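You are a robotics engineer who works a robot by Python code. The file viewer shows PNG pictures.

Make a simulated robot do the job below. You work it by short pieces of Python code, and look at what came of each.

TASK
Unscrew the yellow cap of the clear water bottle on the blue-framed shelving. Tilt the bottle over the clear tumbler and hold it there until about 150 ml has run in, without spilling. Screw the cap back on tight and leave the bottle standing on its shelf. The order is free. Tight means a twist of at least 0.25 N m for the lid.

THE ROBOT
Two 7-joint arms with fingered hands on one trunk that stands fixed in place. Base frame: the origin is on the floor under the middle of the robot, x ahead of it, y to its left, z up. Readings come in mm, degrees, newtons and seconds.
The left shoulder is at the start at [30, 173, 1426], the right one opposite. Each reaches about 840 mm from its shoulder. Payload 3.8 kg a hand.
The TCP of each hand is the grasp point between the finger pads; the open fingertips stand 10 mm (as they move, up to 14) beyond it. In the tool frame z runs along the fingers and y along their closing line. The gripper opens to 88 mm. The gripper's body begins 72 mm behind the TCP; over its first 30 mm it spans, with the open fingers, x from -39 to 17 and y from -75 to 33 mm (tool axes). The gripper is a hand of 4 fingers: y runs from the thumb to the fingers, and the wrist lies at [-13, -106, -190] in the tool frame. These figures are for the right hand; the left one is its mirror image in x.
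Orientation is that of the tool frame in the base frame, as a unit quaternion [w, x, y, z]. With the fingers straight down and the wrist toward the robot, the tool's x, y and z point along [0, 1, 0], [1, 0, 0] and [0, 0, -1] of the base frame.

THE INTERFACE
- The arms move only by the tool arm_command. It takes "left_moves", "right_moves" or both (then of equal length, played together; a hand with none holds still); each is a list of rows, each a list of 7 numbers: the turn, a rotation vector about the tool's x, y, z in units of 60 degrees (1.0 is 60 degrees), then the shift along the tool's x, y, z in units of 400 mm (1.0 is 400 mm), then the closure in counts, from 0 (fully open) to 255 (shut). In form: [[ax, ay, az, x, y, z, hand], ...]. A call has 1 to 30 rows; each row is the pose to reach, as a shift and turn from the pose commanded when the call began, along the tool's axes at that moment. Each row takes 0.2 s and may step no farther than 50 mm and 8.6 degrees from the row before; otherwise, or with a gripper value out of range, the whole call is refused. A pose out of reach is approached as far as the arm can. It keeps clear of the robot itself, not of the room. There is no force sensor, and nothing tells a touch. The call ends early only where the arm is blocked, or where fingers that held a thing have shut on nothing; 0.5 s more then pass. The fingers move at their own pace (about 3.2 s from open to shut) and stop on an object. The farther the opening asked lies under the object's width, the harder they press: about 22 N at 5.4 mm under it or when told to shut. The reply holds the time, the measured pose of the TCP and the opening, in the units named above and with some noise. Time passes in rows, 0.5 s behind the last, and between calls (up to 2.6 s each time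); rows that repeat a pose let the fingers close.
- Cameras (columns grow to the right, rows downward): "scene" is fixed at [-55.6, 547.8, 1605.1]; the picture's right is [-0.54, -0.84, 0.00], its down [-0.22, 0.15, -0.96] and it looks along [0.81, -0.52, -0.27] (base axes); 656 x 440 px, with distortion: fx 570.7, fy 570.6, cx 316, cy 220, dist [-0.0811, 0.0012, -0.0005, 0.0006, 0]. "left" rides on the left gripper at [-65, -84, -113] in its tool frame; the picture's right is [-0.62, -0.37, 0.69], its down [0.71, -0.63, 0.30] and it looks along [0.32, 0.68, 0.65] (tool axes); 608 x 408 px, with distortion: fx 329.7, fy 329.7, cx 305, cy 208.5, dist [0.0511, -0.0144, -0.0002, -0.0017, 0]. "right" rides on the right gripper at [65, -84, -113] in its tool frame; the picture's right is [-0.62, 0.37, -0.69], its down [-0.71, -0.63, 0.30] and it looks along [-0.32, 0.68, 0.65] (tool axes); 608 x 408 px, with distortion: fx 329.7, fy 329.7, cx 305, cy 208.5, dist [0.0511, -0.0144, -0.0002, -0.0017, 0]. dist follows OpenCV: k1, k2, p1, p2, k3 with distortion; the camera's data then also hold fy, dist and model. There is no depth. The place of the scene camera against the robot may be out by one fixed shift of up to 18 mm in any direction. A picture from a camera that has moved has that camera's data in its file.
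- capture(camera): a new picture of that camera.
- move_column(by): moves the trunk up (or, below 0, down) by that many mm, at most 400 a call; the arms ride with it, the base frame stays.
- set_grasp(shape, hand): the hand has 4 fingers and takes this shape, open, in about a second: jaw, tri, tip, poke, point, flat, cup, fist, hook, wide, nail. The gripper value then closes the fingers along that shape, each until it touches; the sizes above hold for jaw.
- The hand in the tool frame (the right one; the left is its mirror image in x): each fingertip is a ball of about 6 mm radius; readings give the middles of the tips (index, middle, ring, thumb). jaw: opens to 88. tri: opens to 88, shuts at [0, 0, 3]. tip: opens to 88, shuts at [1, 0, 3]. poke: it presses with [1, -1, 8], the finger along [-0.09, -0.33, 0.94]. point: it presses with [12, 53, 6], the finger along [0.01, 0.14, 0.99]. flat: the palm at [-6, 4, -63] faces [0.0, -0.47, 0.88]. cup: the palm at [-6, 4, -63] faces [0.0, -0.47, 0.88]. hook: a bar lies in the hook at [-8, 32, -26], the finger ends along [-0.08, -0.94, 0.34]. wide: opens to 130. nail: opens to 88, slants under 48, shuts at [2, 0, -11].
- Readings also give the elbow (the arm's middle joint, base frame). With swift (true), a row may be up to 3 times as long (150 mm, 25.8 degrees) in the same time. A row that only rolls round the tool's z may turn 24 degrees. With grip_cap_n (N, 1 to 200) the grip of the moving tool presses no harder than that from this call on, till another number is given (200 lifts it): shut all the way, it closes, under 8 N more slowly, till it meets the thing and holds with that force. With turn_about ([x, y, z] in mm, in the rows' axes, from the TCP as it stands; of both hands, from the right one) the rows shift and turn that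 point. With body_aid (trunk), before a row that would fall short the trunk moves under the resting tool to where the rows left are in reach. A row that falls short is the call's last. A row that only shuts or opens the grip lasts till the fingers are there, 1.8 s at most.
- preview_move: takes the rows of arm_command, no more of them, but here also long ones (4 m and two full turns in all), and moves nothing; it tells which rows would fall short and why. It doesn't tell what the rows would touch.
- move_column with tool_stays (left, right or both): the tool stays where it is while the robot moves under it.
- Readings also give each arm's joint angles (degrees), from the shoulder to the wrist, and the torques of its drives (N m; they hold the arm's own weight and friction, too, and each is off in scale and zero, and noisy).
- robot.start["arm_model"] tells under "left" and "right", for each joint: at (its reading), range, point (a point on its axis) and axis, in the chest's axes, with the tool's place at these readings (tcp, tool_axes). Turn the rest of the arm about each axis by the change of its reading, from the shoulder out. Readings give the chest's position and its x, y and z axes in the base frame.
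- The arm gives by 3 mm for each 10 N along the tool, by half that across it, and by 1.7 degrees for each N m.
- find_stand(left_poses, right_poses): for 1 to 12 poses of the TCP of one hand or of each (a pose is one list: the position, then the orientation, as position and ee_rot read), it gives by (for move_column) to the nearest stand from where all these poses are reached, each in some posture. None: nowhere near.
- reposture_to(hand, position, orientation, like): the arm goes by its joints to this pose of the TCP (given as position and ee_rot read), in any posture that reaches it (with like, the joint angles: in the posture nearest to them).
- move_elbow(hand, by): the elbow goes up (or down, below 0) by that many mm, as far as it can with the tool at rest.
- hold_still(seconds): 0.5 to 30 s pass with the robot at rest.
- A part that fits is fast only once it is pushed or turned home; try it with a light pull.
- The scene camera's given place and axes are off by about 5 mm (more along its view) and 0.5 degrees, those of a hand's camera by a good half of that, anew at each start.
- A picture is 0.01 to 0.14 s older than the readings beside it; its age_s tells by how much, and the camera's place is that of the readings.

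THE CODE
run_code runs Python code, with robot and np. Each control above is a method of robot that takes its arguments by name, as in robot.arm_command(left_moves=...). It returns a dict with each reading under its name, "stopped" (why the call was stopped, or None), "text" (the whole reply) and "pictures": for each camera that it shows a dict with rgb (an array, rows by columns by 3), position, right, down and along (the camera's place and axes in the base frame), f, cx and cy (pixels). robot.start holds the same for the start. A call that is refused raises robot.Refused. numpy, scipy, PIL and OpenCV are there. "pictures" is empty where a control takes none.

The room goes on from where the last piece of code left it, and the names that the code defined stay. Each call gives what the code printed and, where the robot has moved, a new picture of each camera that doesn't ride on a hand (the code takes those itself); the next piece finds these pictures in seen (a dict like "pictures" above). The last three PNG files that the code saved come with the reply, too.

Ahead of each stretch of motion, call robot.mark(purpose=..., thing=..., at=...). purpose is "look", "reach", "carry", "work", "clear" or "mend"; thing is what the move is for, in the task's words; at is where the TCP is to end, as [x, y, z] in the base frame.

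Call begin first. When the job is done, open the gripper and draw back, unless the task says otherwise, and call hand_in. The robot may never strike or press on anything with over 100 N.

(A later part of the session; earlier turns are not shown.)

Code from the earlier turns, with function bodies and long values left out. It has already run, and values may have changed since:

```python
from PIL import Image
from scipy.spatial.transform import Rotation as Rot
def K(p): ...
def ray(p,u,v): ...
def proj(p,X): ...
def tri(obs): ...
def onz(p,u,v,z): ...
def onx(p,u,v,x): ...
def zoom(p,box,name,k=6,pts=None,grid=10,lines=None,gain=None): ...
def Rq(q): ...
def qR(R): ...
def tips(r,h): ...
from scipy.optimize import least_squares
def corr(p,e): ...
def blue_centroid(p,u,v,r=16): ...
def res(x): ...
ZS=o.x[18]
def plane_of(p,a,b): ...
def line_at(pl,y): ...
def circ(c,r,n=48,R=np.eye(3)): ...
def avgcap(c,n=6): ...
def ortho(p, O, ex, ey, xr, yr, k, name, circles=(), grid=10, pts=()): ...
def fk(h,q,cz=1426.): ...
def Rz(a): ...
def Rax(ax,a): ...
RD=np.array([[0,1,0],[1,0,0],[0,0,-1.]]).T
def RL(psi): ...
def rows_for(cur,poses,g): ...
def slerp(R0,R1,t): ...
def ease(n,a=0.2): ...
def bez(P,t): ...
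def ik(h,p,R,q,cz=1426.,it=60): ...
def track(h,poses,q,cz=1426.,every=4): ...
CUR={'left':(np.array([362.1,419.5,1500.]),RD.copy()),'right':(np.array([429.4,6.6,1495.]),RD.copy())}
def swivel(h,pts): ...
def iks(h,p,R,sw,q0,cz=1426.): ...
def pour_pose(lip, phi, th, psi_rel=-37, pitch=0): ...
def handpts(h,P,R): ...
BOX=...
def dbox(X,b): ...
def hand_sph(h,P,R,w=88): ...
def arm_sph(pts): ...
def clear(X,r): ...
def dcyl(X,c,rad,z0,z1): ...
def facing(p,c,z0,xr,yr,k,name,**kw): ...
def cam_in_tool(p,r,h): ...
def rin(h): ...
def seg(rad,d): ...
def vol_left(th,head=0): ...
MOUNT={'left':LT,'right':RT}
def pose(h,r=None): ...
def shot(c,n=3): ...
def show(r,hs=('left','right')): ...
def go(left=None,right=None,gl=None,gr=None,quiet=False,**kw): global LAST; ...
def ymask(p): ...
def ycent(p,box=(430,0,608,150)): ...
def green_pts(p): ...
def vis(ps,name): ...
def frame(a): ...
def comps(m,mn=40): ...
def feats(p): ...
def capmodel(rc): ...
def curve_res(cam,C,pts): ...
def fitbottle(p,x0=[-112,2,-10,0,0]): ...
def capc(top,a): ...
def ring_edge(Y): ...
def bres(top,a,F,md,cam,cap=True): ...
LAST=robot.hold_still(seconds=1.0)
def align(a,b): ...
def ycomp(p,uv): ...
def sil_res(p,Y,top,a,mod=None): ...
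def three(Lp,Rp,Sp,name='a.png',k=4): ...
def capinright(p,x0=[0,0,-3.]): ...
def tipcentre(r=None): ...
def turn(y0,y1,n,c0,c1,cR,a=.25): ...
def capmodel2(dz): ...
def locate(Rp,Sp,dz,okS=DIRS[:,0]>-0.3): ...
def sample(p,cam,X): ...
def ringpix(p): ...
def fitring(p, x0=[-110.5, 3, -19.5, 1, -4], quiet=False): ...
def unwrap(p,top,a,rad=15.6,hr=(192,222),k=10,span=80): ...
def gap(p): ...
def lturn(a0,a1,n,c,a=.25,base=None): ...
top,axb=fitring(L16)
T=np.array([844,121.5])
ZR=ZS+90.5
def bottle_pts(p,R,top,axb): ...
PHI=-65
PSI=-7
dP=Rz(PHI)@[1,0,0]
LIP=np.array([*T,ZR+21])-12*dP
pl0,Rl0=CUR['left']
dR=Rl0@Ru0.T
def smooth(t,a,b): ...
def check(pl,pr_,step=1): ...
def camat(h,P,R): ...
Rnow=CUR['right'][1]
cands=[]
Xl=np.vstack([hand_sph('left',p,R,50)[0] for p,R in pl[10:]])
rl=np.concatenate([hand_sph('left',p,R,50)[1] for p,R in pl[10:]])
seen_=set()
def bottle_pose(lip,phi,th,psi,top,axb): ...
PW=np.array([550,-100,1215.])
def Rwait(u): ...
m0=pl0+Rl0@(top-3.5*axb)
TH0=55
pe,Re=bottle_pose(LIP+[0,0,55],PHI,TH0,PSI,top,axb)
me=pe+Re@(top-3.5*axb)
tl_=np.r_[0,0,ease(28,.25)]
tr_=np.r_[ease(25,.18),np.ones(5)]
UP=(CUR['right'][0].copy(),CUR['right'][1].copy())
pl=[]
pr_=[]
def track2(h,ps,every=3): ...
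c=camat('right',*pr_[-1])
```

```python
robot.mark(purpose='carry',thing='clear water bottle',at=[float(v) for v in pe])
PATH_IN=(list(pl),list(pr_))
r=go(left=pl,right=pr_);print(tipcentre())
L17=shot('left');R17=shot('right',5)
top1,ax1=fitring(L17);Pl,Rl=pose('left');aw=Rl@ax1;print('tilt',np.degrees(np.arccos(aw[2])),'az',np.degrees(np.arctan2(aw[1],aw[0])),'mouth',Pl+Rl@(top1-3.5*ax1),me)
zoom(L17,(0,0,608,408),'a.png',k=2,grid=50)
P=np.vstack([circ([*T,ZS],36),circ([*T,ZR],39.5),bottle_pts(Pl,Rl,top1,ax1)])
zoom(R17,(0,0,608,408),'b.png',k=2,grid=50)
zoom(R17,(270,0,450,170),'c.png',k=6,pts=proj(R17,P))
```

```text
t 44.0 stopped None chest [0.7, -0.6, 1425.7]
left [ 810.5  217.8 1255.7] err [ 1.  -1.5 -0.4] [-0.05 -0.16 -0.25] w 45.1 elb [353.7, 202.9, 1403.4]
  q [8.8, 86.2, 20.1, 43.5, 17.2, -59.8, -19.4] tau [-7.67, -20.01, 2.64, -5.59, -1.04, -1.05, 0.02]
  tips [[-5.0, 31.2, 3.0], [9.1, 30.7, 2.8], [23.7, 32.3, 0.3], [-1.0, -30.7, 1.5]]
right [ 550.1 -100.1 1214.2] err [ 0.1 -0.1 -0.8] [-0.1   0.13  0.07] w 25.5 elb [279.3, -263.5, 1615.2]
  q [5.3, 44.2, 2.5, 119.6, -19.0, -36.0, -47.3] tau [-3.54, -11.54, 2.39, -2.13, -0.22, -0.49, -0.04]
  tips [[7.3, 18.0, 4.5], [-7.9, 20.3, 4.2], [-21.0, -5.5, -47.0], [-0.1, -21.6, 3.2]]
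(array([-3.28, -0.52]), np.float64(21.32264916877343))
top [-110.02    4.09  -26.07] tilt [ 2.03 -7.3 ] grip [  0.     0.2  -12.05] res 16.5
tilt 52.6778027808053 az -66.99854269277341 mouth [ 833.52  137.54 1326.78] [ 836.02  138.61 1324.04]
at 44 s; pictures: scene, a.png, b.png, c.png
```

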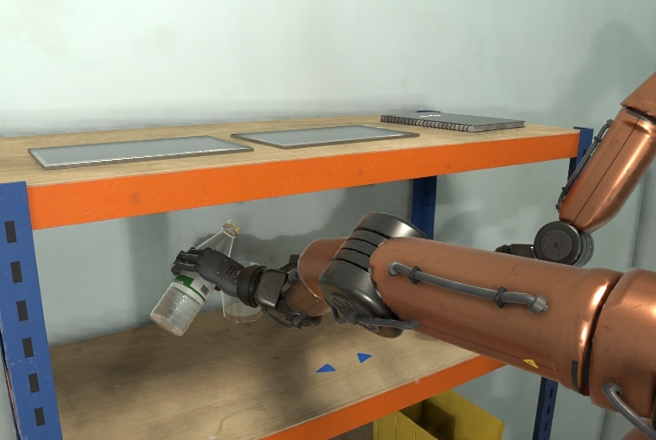

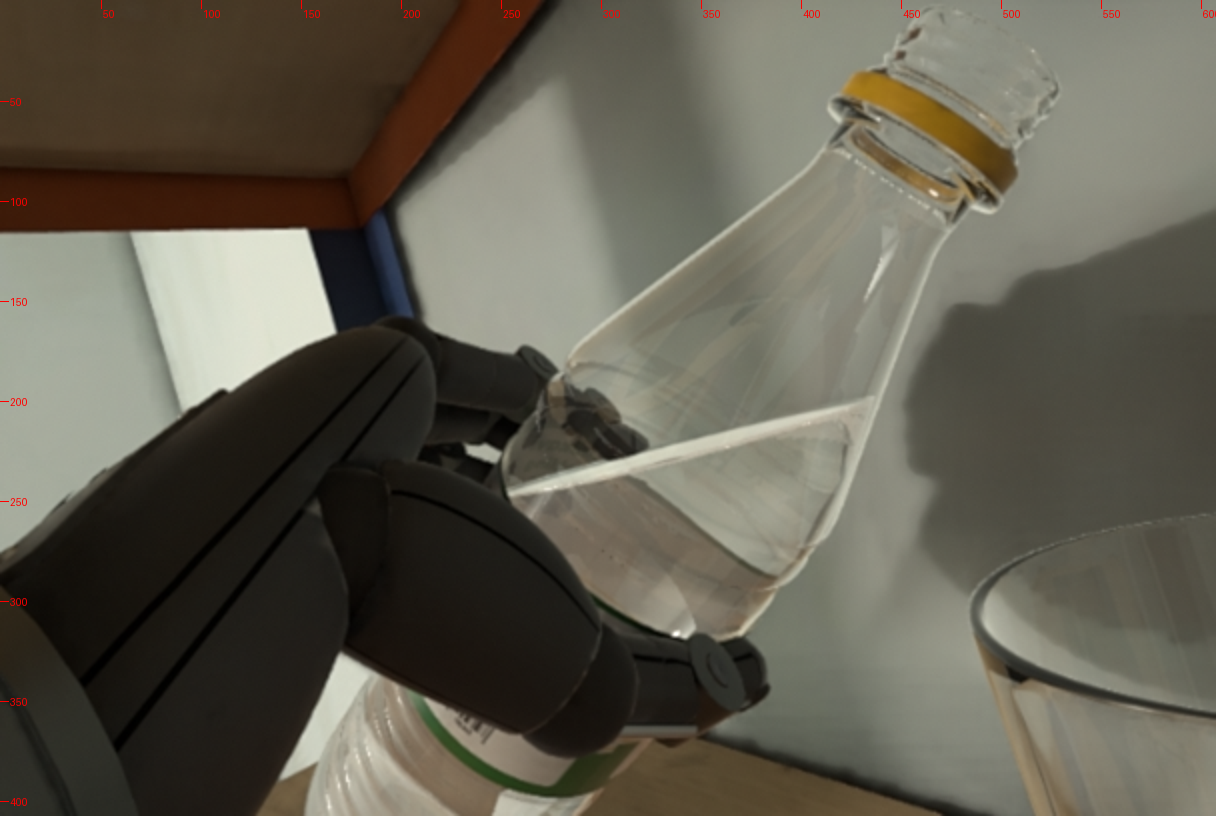

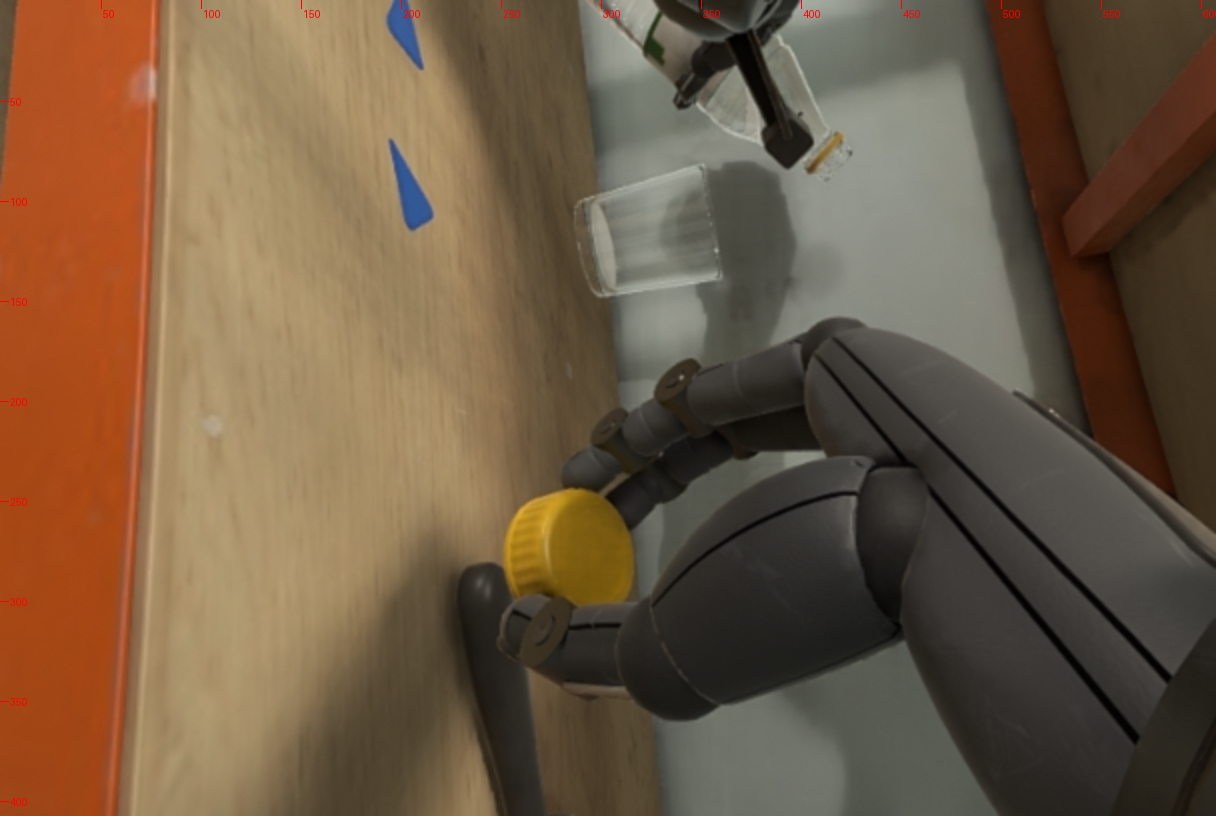

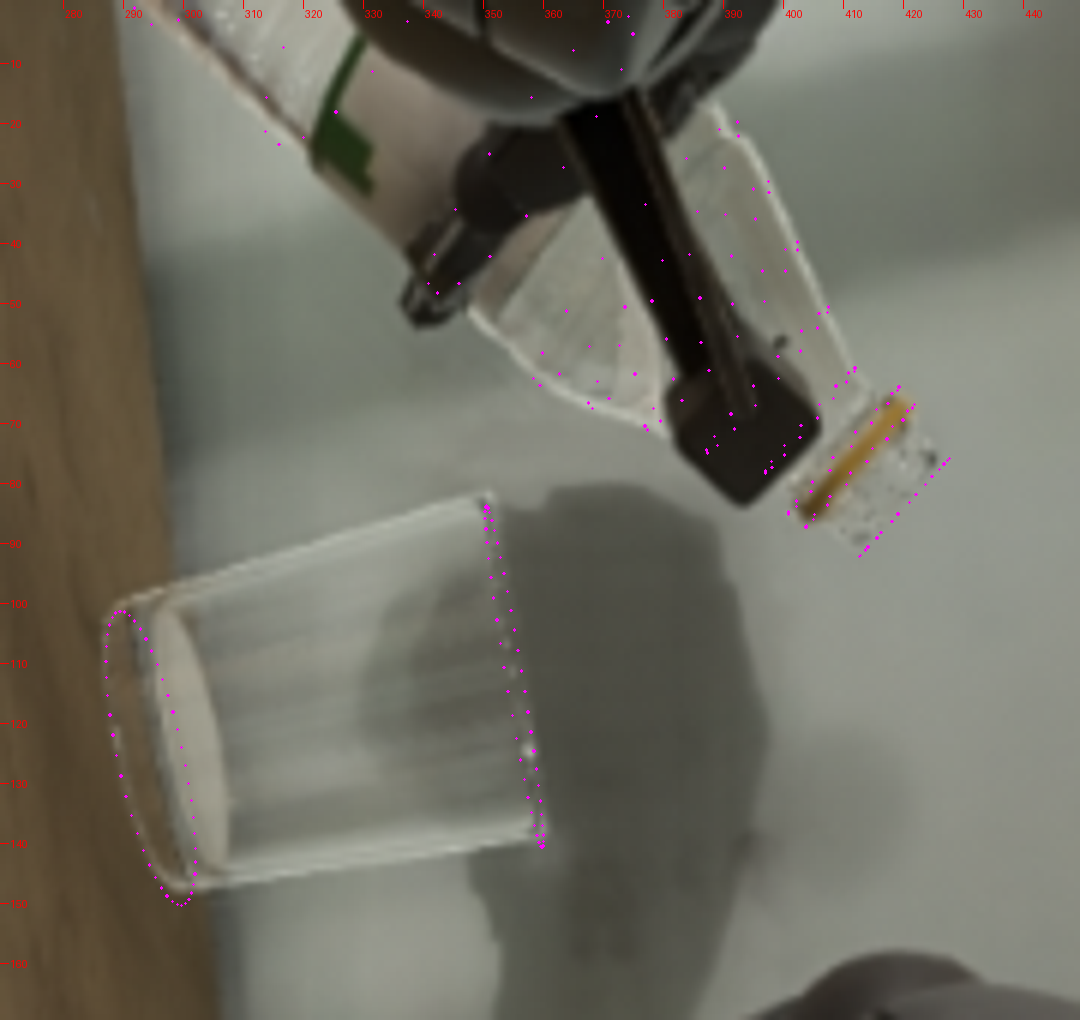

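```python
P=np.vstack([circ([*T,ZR],39.5,96),circ([*T,ZR-40],38,96),bottle_pts(Pl,Rl,top1,ax1)])
zoom(L17,(380,0,608,408),'a.png',k=3,grid=20,pts=proj(L17,P))
facing(R17,T,ZS,(-60,60),(-15,105),9,'b.png',grid=5)
rim=np.array([(1210,513),(1150,519),(1090,533),(1030,551),(990,574),(971,610),(985,652),(1020,680),(1100,699),(1200,717)])/2-.25
o=least_squares(lambda x:np.r_[curve_res(L17,circ(x[:3],x[3],720),rim),(x[2]-ZR)/1.5,(x[3]-39.5)/.5],[*T,ZR,39.5]);print(o.x,o.fun)
```

```text
view [0.89 0.46 0.  ] right [ 0.46 -0.89  0.  ] cam [ 401.84 -105.17 1262.49]
[ 840.52  123.27 1239.03   39.61] [-0.72 -1.61 -0.48 -0.6   0.49  3.42 -1.91 -4.7   0.34  2.71  0.54  0.22]
at 44 s; pictures: a.png, b.png
```

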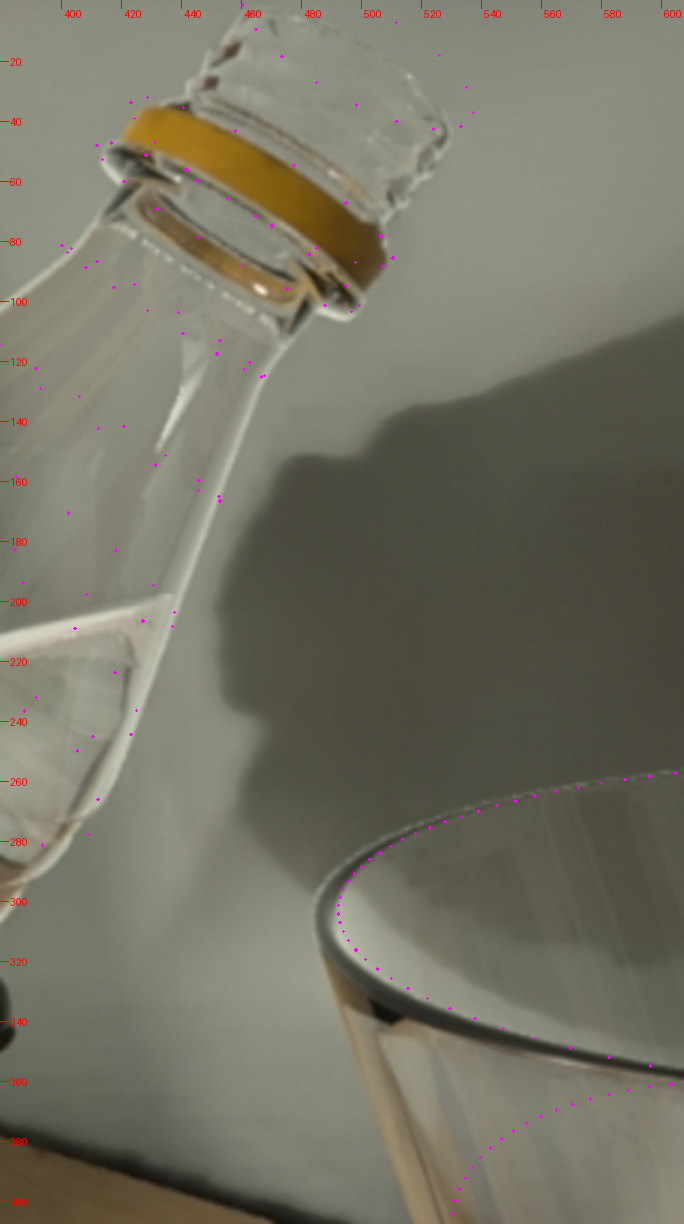

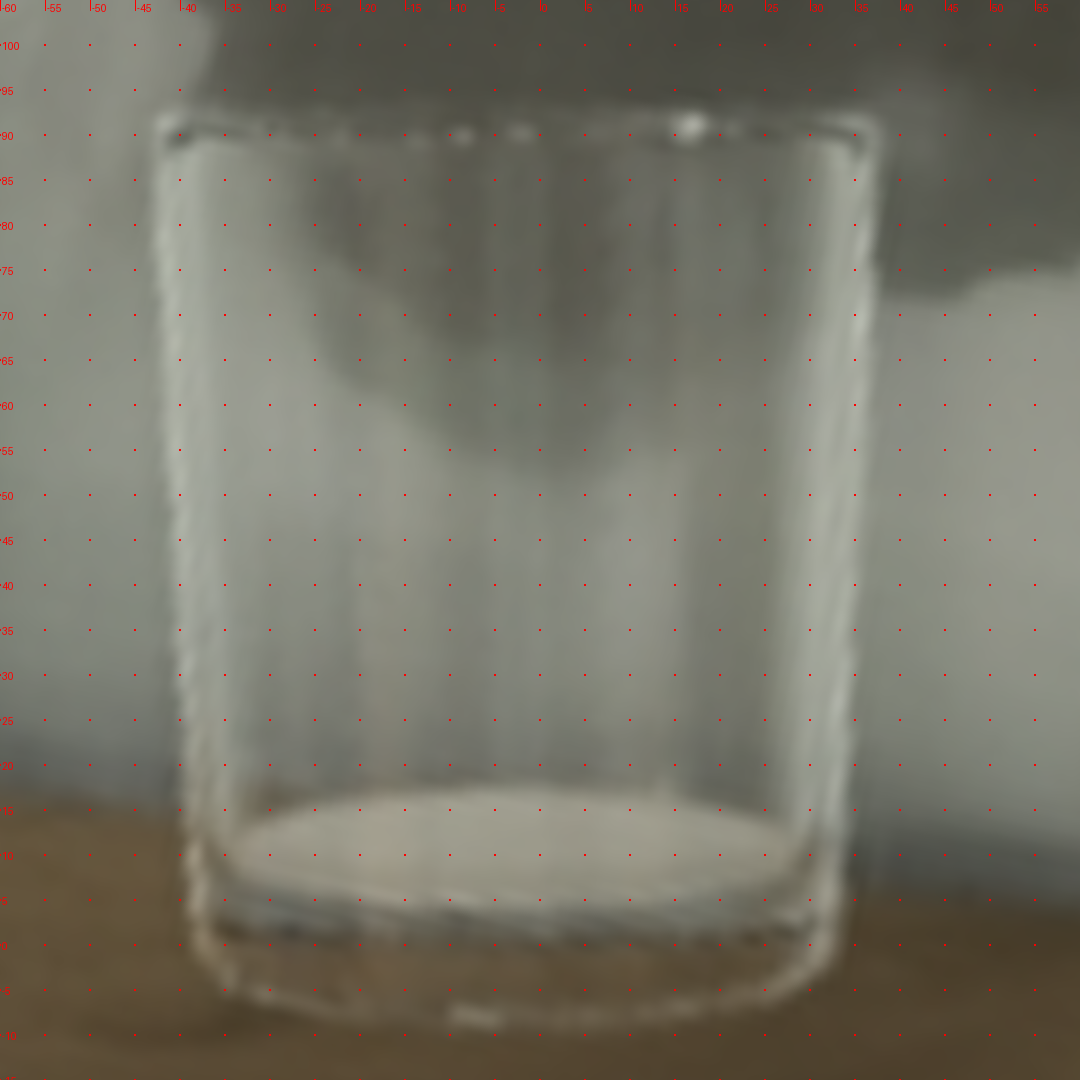

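```python
TR=np.array([844,121.5])+(-2.7)*np.array([0.46,-0.89])   # tumbler centre as the right camera has it
T=np.array([841,124.]);LIP=np.array([*T,ZR+21])-12*dP
top,axb=top1,ax1
def PP(th,dz=0,dd=0): return bottle_pose(LIP+[0,0,dz]+dd*dP,PHI,th,PSI,top,axb)
pa,Ra=CUR['left'];pb,Rb_=PP(74);ml=top-3.5*axb
pl=[]
for t in ease(12,.35):
    R=slerp(Ra,Rb_,t);m=(pa+Ra@ml)*(1-t)+(pb+Rb_@ml)*t;pl.append((m-R@ml,R))
check(pl+[PP(80),PP(88)],[CUR['right']]*14,step=1)
robot.mark(purpose='work',thing='pour water from the bottle into the clear tumbler',at=[float(v) for v in PP(85)[0]])
r=go(left=pl);TH=74
def pourlook():
    Lp=shot('left',2);Rp=shot('right',5)
    try:
        t_,a_=fitring(Lp,x0=[-110,4,-26,2,-7]);Pl,Rl=pose('left');aw=Rl@a_;print('tilt',np.degrees(np.arccos(aw[2])).round(1),'az',np.degrees(np.arctan2(aw[1],aw[0])).round(1),'mouth',Pl+Rl@(t_-3.5*a_))
    except Exception as e: print('fit',e)
    zoom(Lp,(0,0,608,408),'a.png',k=2,grid=50);facing(Rp,TR,ZS,(-100,60),(-15,160),6,'b.png',grid=10)
    return Lp,Rp
L18,R18=pourlook()
```

```text
0 [ 809.  220. 1256.] [27, 115, 280, 49] tumb 26.0 hands 137.0 R 52 step 0 0
1 [ 809.  221. 1255.] [28, 118, 279, 49] tumb 26.0 hands 137.0 R 52 step 2.0 1.0
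2 [ 808.  222. 1253.] [28, 122, 276, 49] tumb 26.0 hands 138.0 R 52 step 3.0 1.6
3 [ 807.  224. 1250.] [28, 128, 273, 49] tumb 25.0 hands 139.0 R 52 step 4.0 2.3
4 [ 805.  227. 1247.] [29, 135, 269, 49] tumb 24.0 hands 140.0 R 52 step 4.0 2.7
5 [ 804.  229. 1244.] [30, 138, 266, 49] tumb 21.0 hands 141.0 R 52 step 4.0 2.7
6 [ 803.  231. 1242.] [31, 140, 262, 48] tumb 19.0 hands 141.0 R 52 step 4.0 2.7
7 [ 802.  233. 1239.] [32, 143, 260, 48] tumb 16.0 hands 142.0 R 52 step 3.0 2.7
8 [ 801.  234. 1237.] [34, 145, 258, 48] tumb 12.0 hands 142.0 R 52 step 3.0 2.3
9 [ 801.  235. 1236.] [35, 146, 257, 48] tumb 10.0 hands 142.0 R 52 step 2.0 1.6
10 [ 800.  235. 1235.] [36, 147, 256, 48] tumb 9.0 hands 142.0 R 52 step 1.0 1.0
11 [ 800.  235. 1234.] [36, 147, 256, 48] tumb 9.0 hands 142.0 R 52 step 0.0 0.3
12 [ 799.  237. 1246.] [56, 136, 253, 47] tumb 13.0 hands 143.0 R 52 step 11.0 6.0
13 [ 799.  238. 1261.] [73, 120, 253, 47] tumb 16.0 hands 144.0 R 52 step 15.0 8.0
t 46.7 stopped None chest [0.7, -0.6, 1425.7]
left [ 799.8  233.9 1234.2] err [-0.3 -1.6 -0.3] [-0.08 -0.07 -0.27] w 44.5 elb [353.1, 201.7, 1395.9]
  q [8.1, 86.9, 13.6, 43.8, 18.5, -60.8, -35.2] tau [-7.96, -19.76, 2.01, -5.54, -1.03, -1.33, 0.0]
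  tips [[-5.4, 30.7, 2.5], [8.5, 30.1, 2.9], [23.1, 30.6, 0.2], [-3.1, -31.0, 1.6]]
right [ 550.1 -100.1 1214.2] err [ 0.1 -0.1 -0.8] [-0.2   0.17  0.04] w 25.5 elb [279.3, -263.5, 1615.2]
  q [5.3, 44.2, 2.5, 119.6, -19.0, -36.0, -47.3] tau [-3.6, -11.64, 2.34, -2.3, -0.18, -0.51, -0.02]
  tips [[7.3, 18.0, 4.5], [-7.9, 20.3, 4.2], [-21.0, -5.5, -47.0], [-0.1, -21.6, 3.2]]
top [-110.92    6.46  -25.87] tilt [ 3.31 -7.13] grip [  0.     0.06 -12.07] res 23.8
tilt 72.9 az -64.4 mouth [ 835.23  136.42 1272.6 ]
view [0.89 0.46 0.  ] right [ 0.46 -0.89  0.  ] cam [ 401.87 -105.01 1262.61]
at 47 s; pictures: scene, a.png, b.png
```

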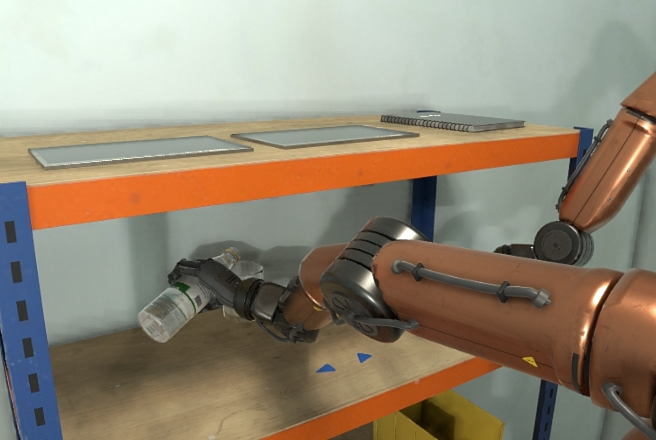

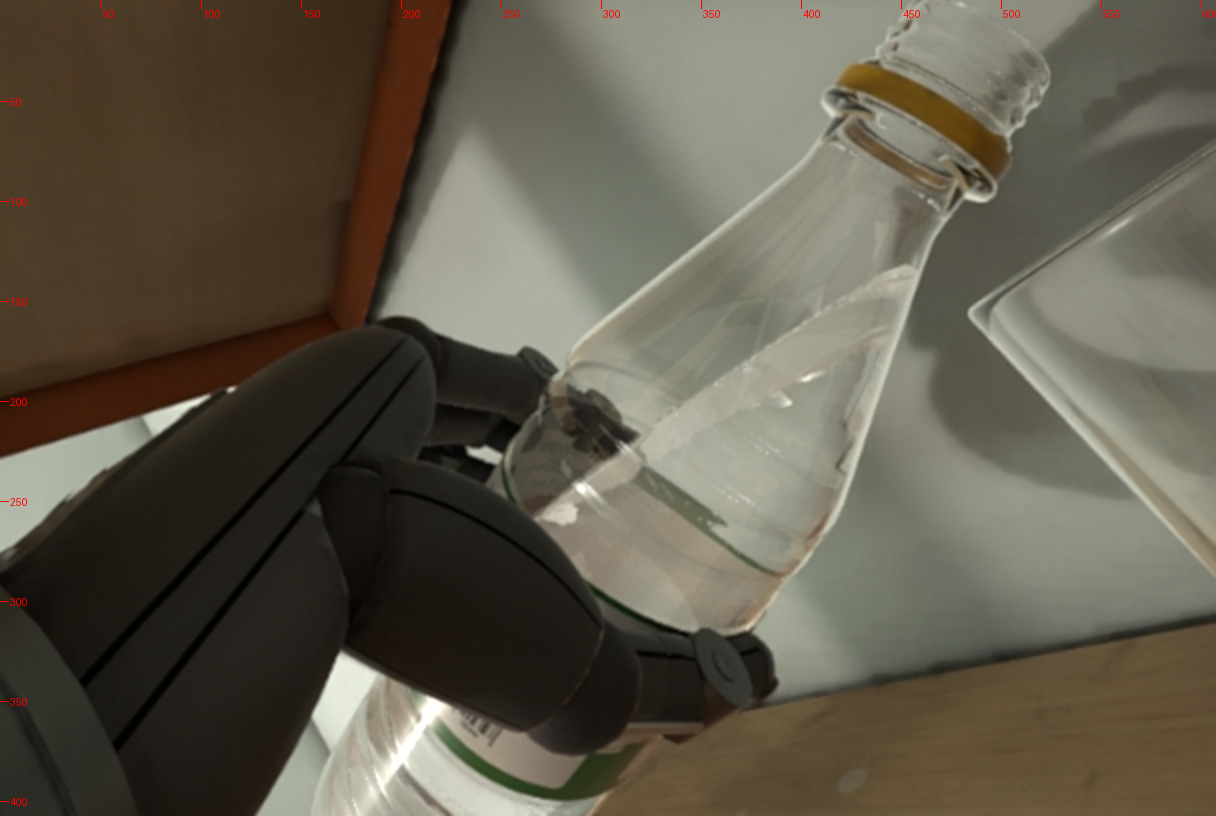

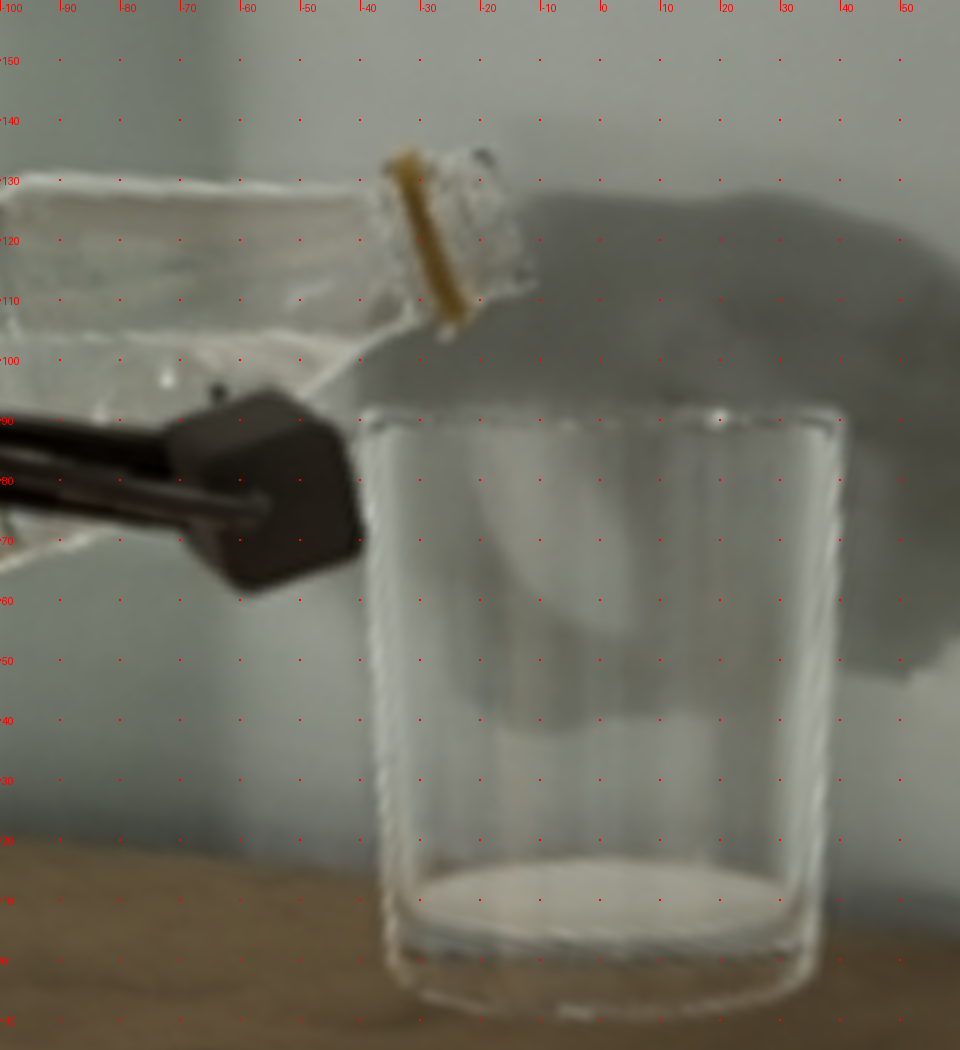

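```python
def tilt_to(th,n,dd0=3,dd1=3,a=.3):
    global TH
    r=go(left=[PP(TH+(th-TH)*t,dd=dd0+(dd1-dd0)*t) for t in ease(n,a)],quiet=True);TH=th;show(r,['left']);return r
tilt_to(83.5,10,0,3)
L19,R19=pourlook()
```

```text
t 49.4 stopped None chest [0.7, -0.7, 1425.7]
left [ 801.3  234.8 1252.7] err [ 1.  -0.3  0.4] [-0.14 -0.05  0.23] w 44.5 elb [356.3, 200.1, 1412.1]
  q [6.5, 84.4, 11.5, 45.6, 20.6, -60.9, -44.4] tau [-7.92, -19.69, 2.08, -5.89, -0.94, -1.35, -0.01]
  tips [[-5.4, 30.7, 2.5], [8.5, 30.1, 2.9], [23.1, 30.6, 0.2], [-3.1, -31.0, 1.6]]
fit need at least one array to concatenate
view [0.89 0.46 0.  ] right [ 0.46 -0.89  0.  ] cam [ 401.84 -105.27 1262.49]
at 50 s; pictures: scene, a.png, b.png
```

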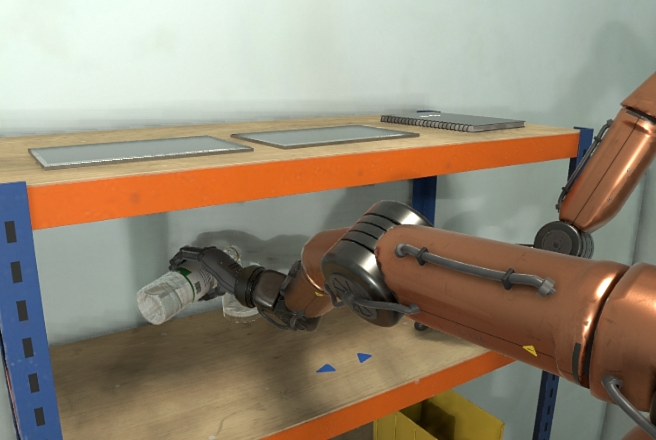

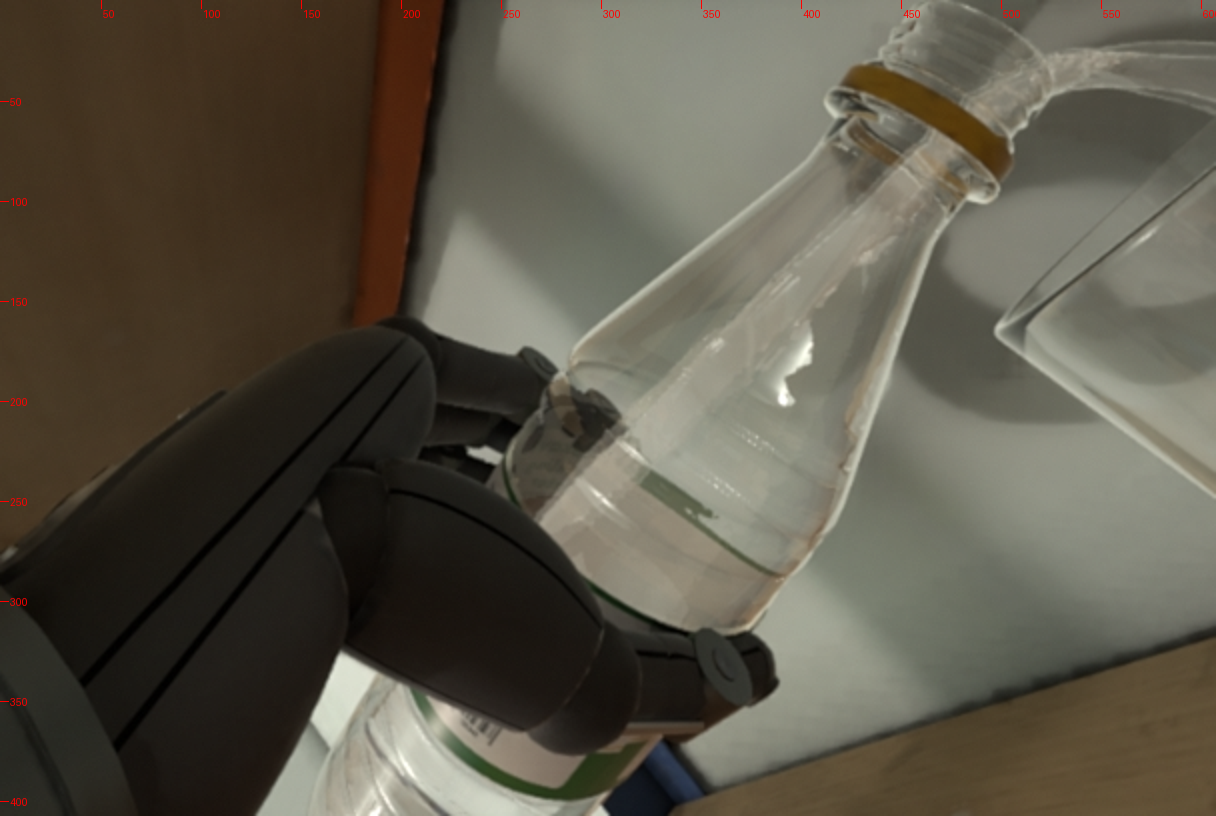

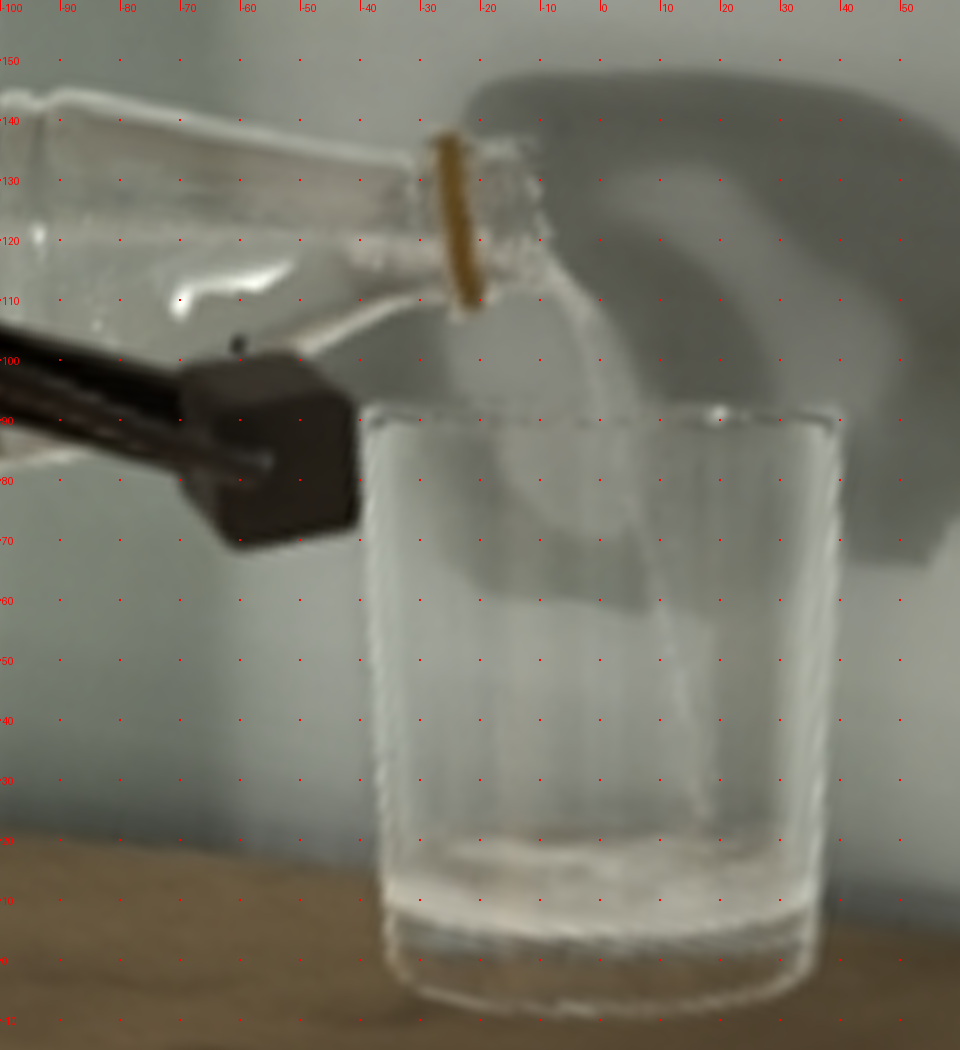

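```python
def vol_t(z,z0=10.): 
    h=np.linspace(z0,z,100);return float(np.trapezoid(np.pi*(33.7+(h-10)*.043)**2,h)/1000)
print([(z,round(vol_t(z))) for z in range(20,60,5)])
def pourlook():
    Lp=shot('left',1);Rp=shot('right',3)
    zoom(Lp,(0,0,608,408),'a.png',k=1,grid=50);facing(Rp,TR,ZS,(-60,50),(-15,140),7,'b.png',grid=5)
    return Lp,Rp
tilt_to(85.5,14,a=.05)
L20,R20=pourlook()
```

```text
[(20, 36), (25, 55), (30, 73), (35, 92), (40, 111), (45, 131), (50, 150), (55, 170)]
t 56.0 stopped None chest [0.5, -0.6, 1425.7]
left [ 800.4  234.9 1257.3] err [ 0.2 -0.4  1.1] [0.16 0.19 0.19] w 44.5 elb [353.0, 200.5, 1419.4]
  q [6.1, 83.8, 10.9, 46.3, 21.0, -61.0, -46.5] tau [-7.76, -19.14, 1.81, -5.35, -0.94, -1.16, -0.03]
  tips [[-5.4, 30.7, 2.5], [8.5, 30.1, 2.9], [23.1, 30.6, 0.2], [-3.1, -31.0, 1.6]]
view [0.89 0.46 0.  ] right [ 0.46 -0.89  0.  ] cam [ 401.64 -105.17 1262.59]
at 57 s; pictures: scene, a.png, b.png
```

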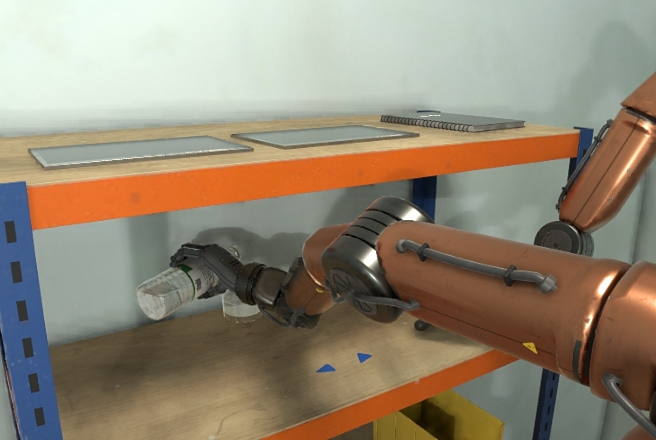

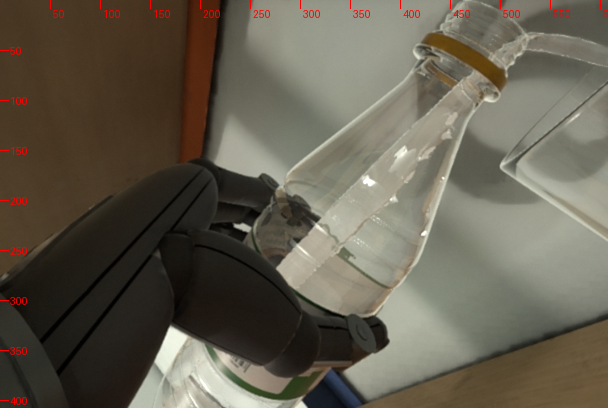

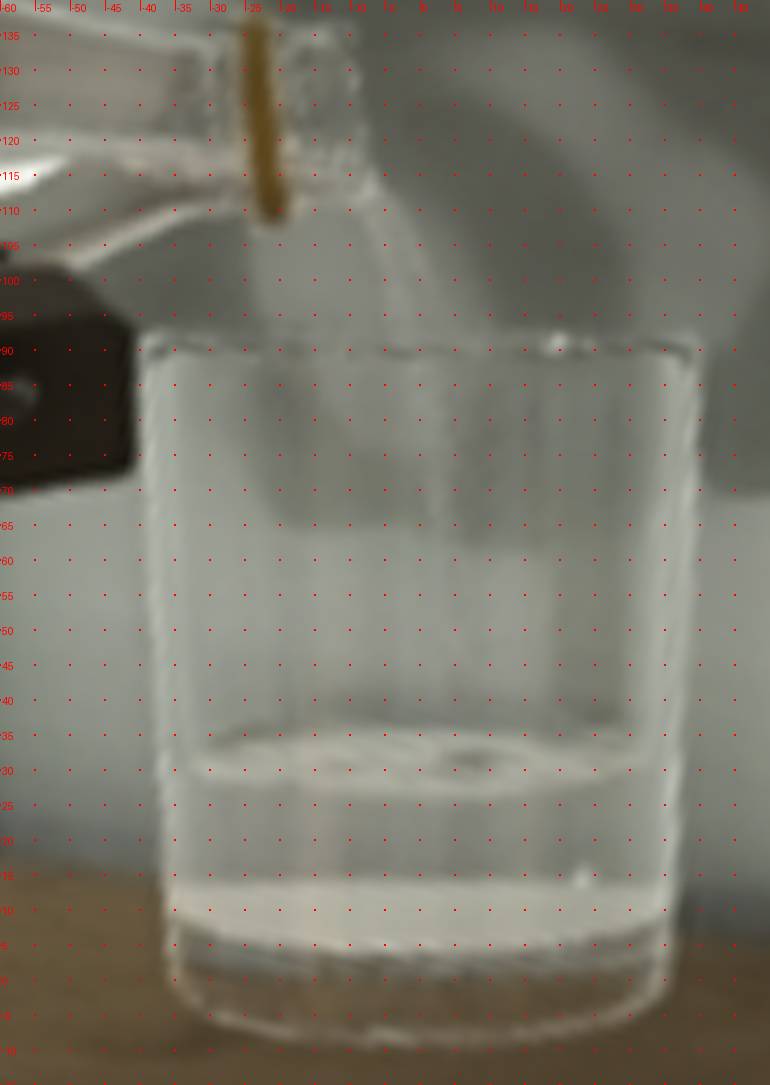

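```python
from scipy.ndimage import gaussian_filter1d
def front(p,lo=20,hi=56):
    dv=np.array([*(TR-p['position'][:2]),0]);dv/=np.linalg.norm(dv);ex=np.cross(dv,[0,0,1])
    z=np.arange(10,70,.25);A,Z=np.meshgrid(np.arange(-14,14,.5),z)
    X=np.array([*TR,ZS])+A[...,None]*ex+Z[...,None]*np.array([0,0,1.])
    pr=sample(p,p,X)[...,0].astype(float).mean(1);g=gaussian_filter1d(pr,4,order=1);k=(z>lo)&(z<hi)
    return z[k][g[k].argmax()],g[k].max()*4
def volf(f): return vol_t(10+(f-3.3)*462.5/497)
f0,g0=front(R20);Vp=volf(f0);tp=56.0;print('before',f0,g0,Vp)
rate=7.;hist=[];tnow=59.4
for it in range(6):
    Rp=shot('right',1);f,g=front(Rp,lo=f0-1);V=volf(f);hist.append(Rp)
    if it>0: rate=float(np.clip(.5*rate+.5*(V-Vp)/(tnow-tp),4,12))
    print(it,tnow,TH,f,round(g,1),round(V),round(rate,1))
    Vp,tp,f0=V,tnow,f
    tau=(149-V)/rate-0.7
    if tau<0.45 or TH>=88.3: break
    dur=tau if tau<1.8 else min(3.2,tau*.7)
    n=max(1,int(round((dur-0.7)/.2)))
    th=min(88.3,TH+dur*(0.5 if it==0 else 0.3))
    r=go(left=[PP(TH+(th-TH)*(i+1)/n,dd=3) for i in range(n)],quiet=True);TH=th;tnow=r['clock']
tilt_to(75,7,a=.25)
L21,R21=pourlook();f,g=front(R21);print('final',f,g,volf(f))
```

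```text
before 26.25 8.841721625377618 78.2940525532389
0 59.4 85.5 36.0 4.8 113 7.0
1 61.9 87.06295754838197 51.25 5.5 168 12.0
t 63.7 stopped None chest [0.6, -0.6, 1425.7]
left [ 800.2  234.2 1235.5] err [-1.   1.1 -0.8] [-0.27 -0.01  0.08] w 44.6 elb [350.6, 197.9, 1396.1]
  q [7.4, 87.2, 13.1, 43.0, 19.6, -60.8, -36.6] tau [-7.14, -19.35, 2.12, -5.04, -0.92, -1.13, 0.04]
  tips [[-5.4, 30.7, 2.5], [8.5, 30.1, 2.9], [23.1, 30.6, 0.2], [-3.1, -31.0, 1.6]]
view [0.89 0.46 0.  ] right [ 0.46 -0.89  0.  ] cam [ 401.74 -105.17 1262.59]
final 40.25 10.822468057672015 128.14287857330322
at 64 s; pictures: scene, a.png, b.png
```

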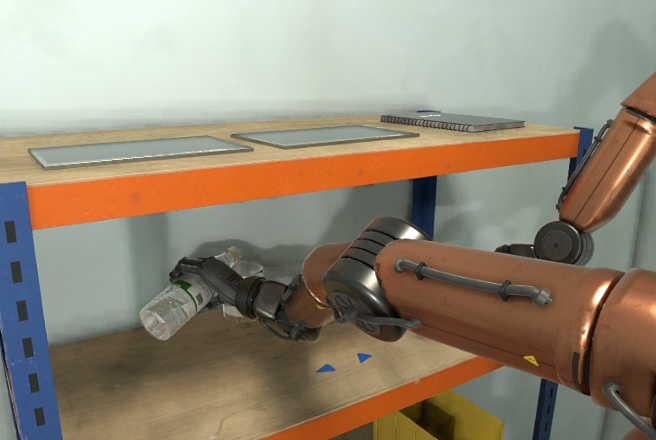

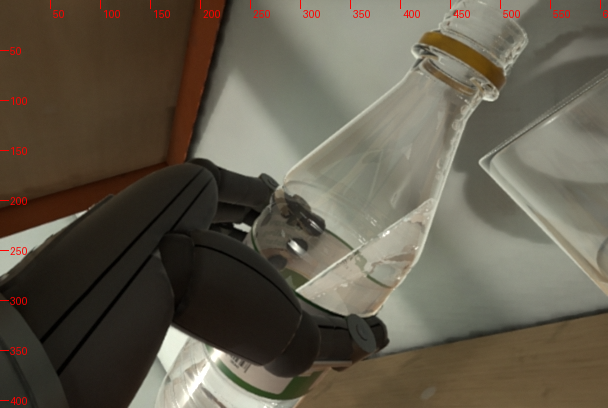

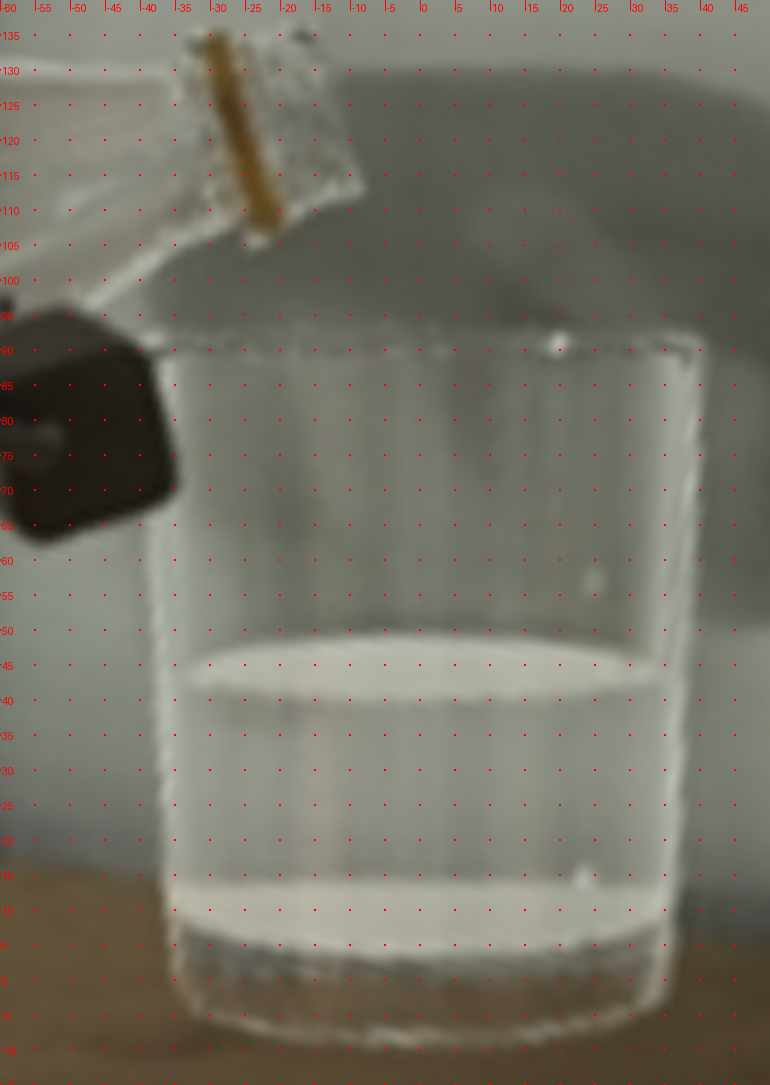

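```python
L22=shot('left',3);R22=shot('right',6);print(front(R22),volf(front(R22)[0]))
ims=[facing(p,TR,ZS,(-45,45),(-10,70),5,None,grid=10) for p in (R17,hist[0],hist[1],R22)]
W=Image.new('RGB',(900,800));[W.paste(im,((i%2)*450,(i//2)*400)) for i,im in enumerate(ims)];W.save('a.png')
ims=[facing(p,TR,ZS,(-150,10),(50,150),6,None,grid=10) for p in (R18,R22)]
W=Image.new('RGB',(960,1200));[W.paste(im,(0,i*600)) for i,im in enumerate(ims)];W.save('b.png')
ims=[ortho(p,[*(LIP[:2]),ZS],dP,[0,0,1],(-140,20),(50,150),6,None) for p in (L18,L22)]
W=Image.new('RGB',(960,1200));[W.paste(im,(0,i*600)) for i,im in enumerate(ims)];W.save('c.png')
from scipy.optimize import brentq
def head(th,V): return brentq(lambda h:vol_left(th,h)-V,-80,40)
tt=[46.9,47.15]+list(47.15+.2*np.arange(1,11))+[52.95,55.75,59.85,61.65,62.05]+list(62.05+.2*np.arange(1,8))
aa=[74,74]+list(74+9.5*ease(10,.3))+[83.5,85.5,85.5,87.06,87.06]+list(87.06-12.06*ease(7,.25))
def sim(k,dl,tt,aa,V=0.,V0=382):
    ts=np.arange(tt[0],tt[-1],.05);out=[]
    for t in ts:
        h=head(np.interp(t,tt,aa)+dl,V0-V);V+=.05*k*max(h,0)**2;out.append(V)
    return ts,np.array(out)
o=least_squares(lambda x:(np.interp([49.4,56,63.4],*sim(x[0],x[1],tt,aa))-[12,78,128])/[4,3,1.5],[.25,-.5],diff_step=1e-2);print(o.x,o.fun);KF=o.x
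for hold in (6,8,10,12):
    a_=list(75+13*ease(8,.3))+list(np.linspace(88,88.4,hold))+list(88.4-13.4*ease(7,.25));print(hold,sim(*KF,.2*np.arange(len(a_)),a_,V=128.)[1][-1])
```

```text
(np.float64(40.25), np.float64(10.876249452584101)) 128.14287857330322
view [0.89 0.46 0.  ] right [ 0.46 -0.89  0.  ] cam [ 401.84 -105.17 1262.49]
view [0.89 0.46 0.  ] right [ 0.46 -0.89  0.  ] cam [ 401.64 -105.17 1262.59]
view [0.89 0.46 0.  ] right [ 0.46 -0.89  0.  ] cam [ 401.64 -105.27 1262.59]
view [0.89 0.46 0.  ] right [ 0.46 -0.89  0.  ] cam [ 401.74 -105.17 1262.59]
view [0.89 0.46 0.  ] right [ 0.46 -0.89  0.  ] cam [ 401.87 -105.01 1262.61]
view [0.89 0.46 0.  ] right [ 0.46 -0.89  0.  ] cam [ 401.74 -105.17 1262.59]
[0.06 3.03] [ 0.37 -0.08  0.  ]
6 147.48497824095
8 150.99150606566857
10 154.3313146170694
12 157.51575509618846
at 64 s; pictures: a.png, b.png, c.png
```

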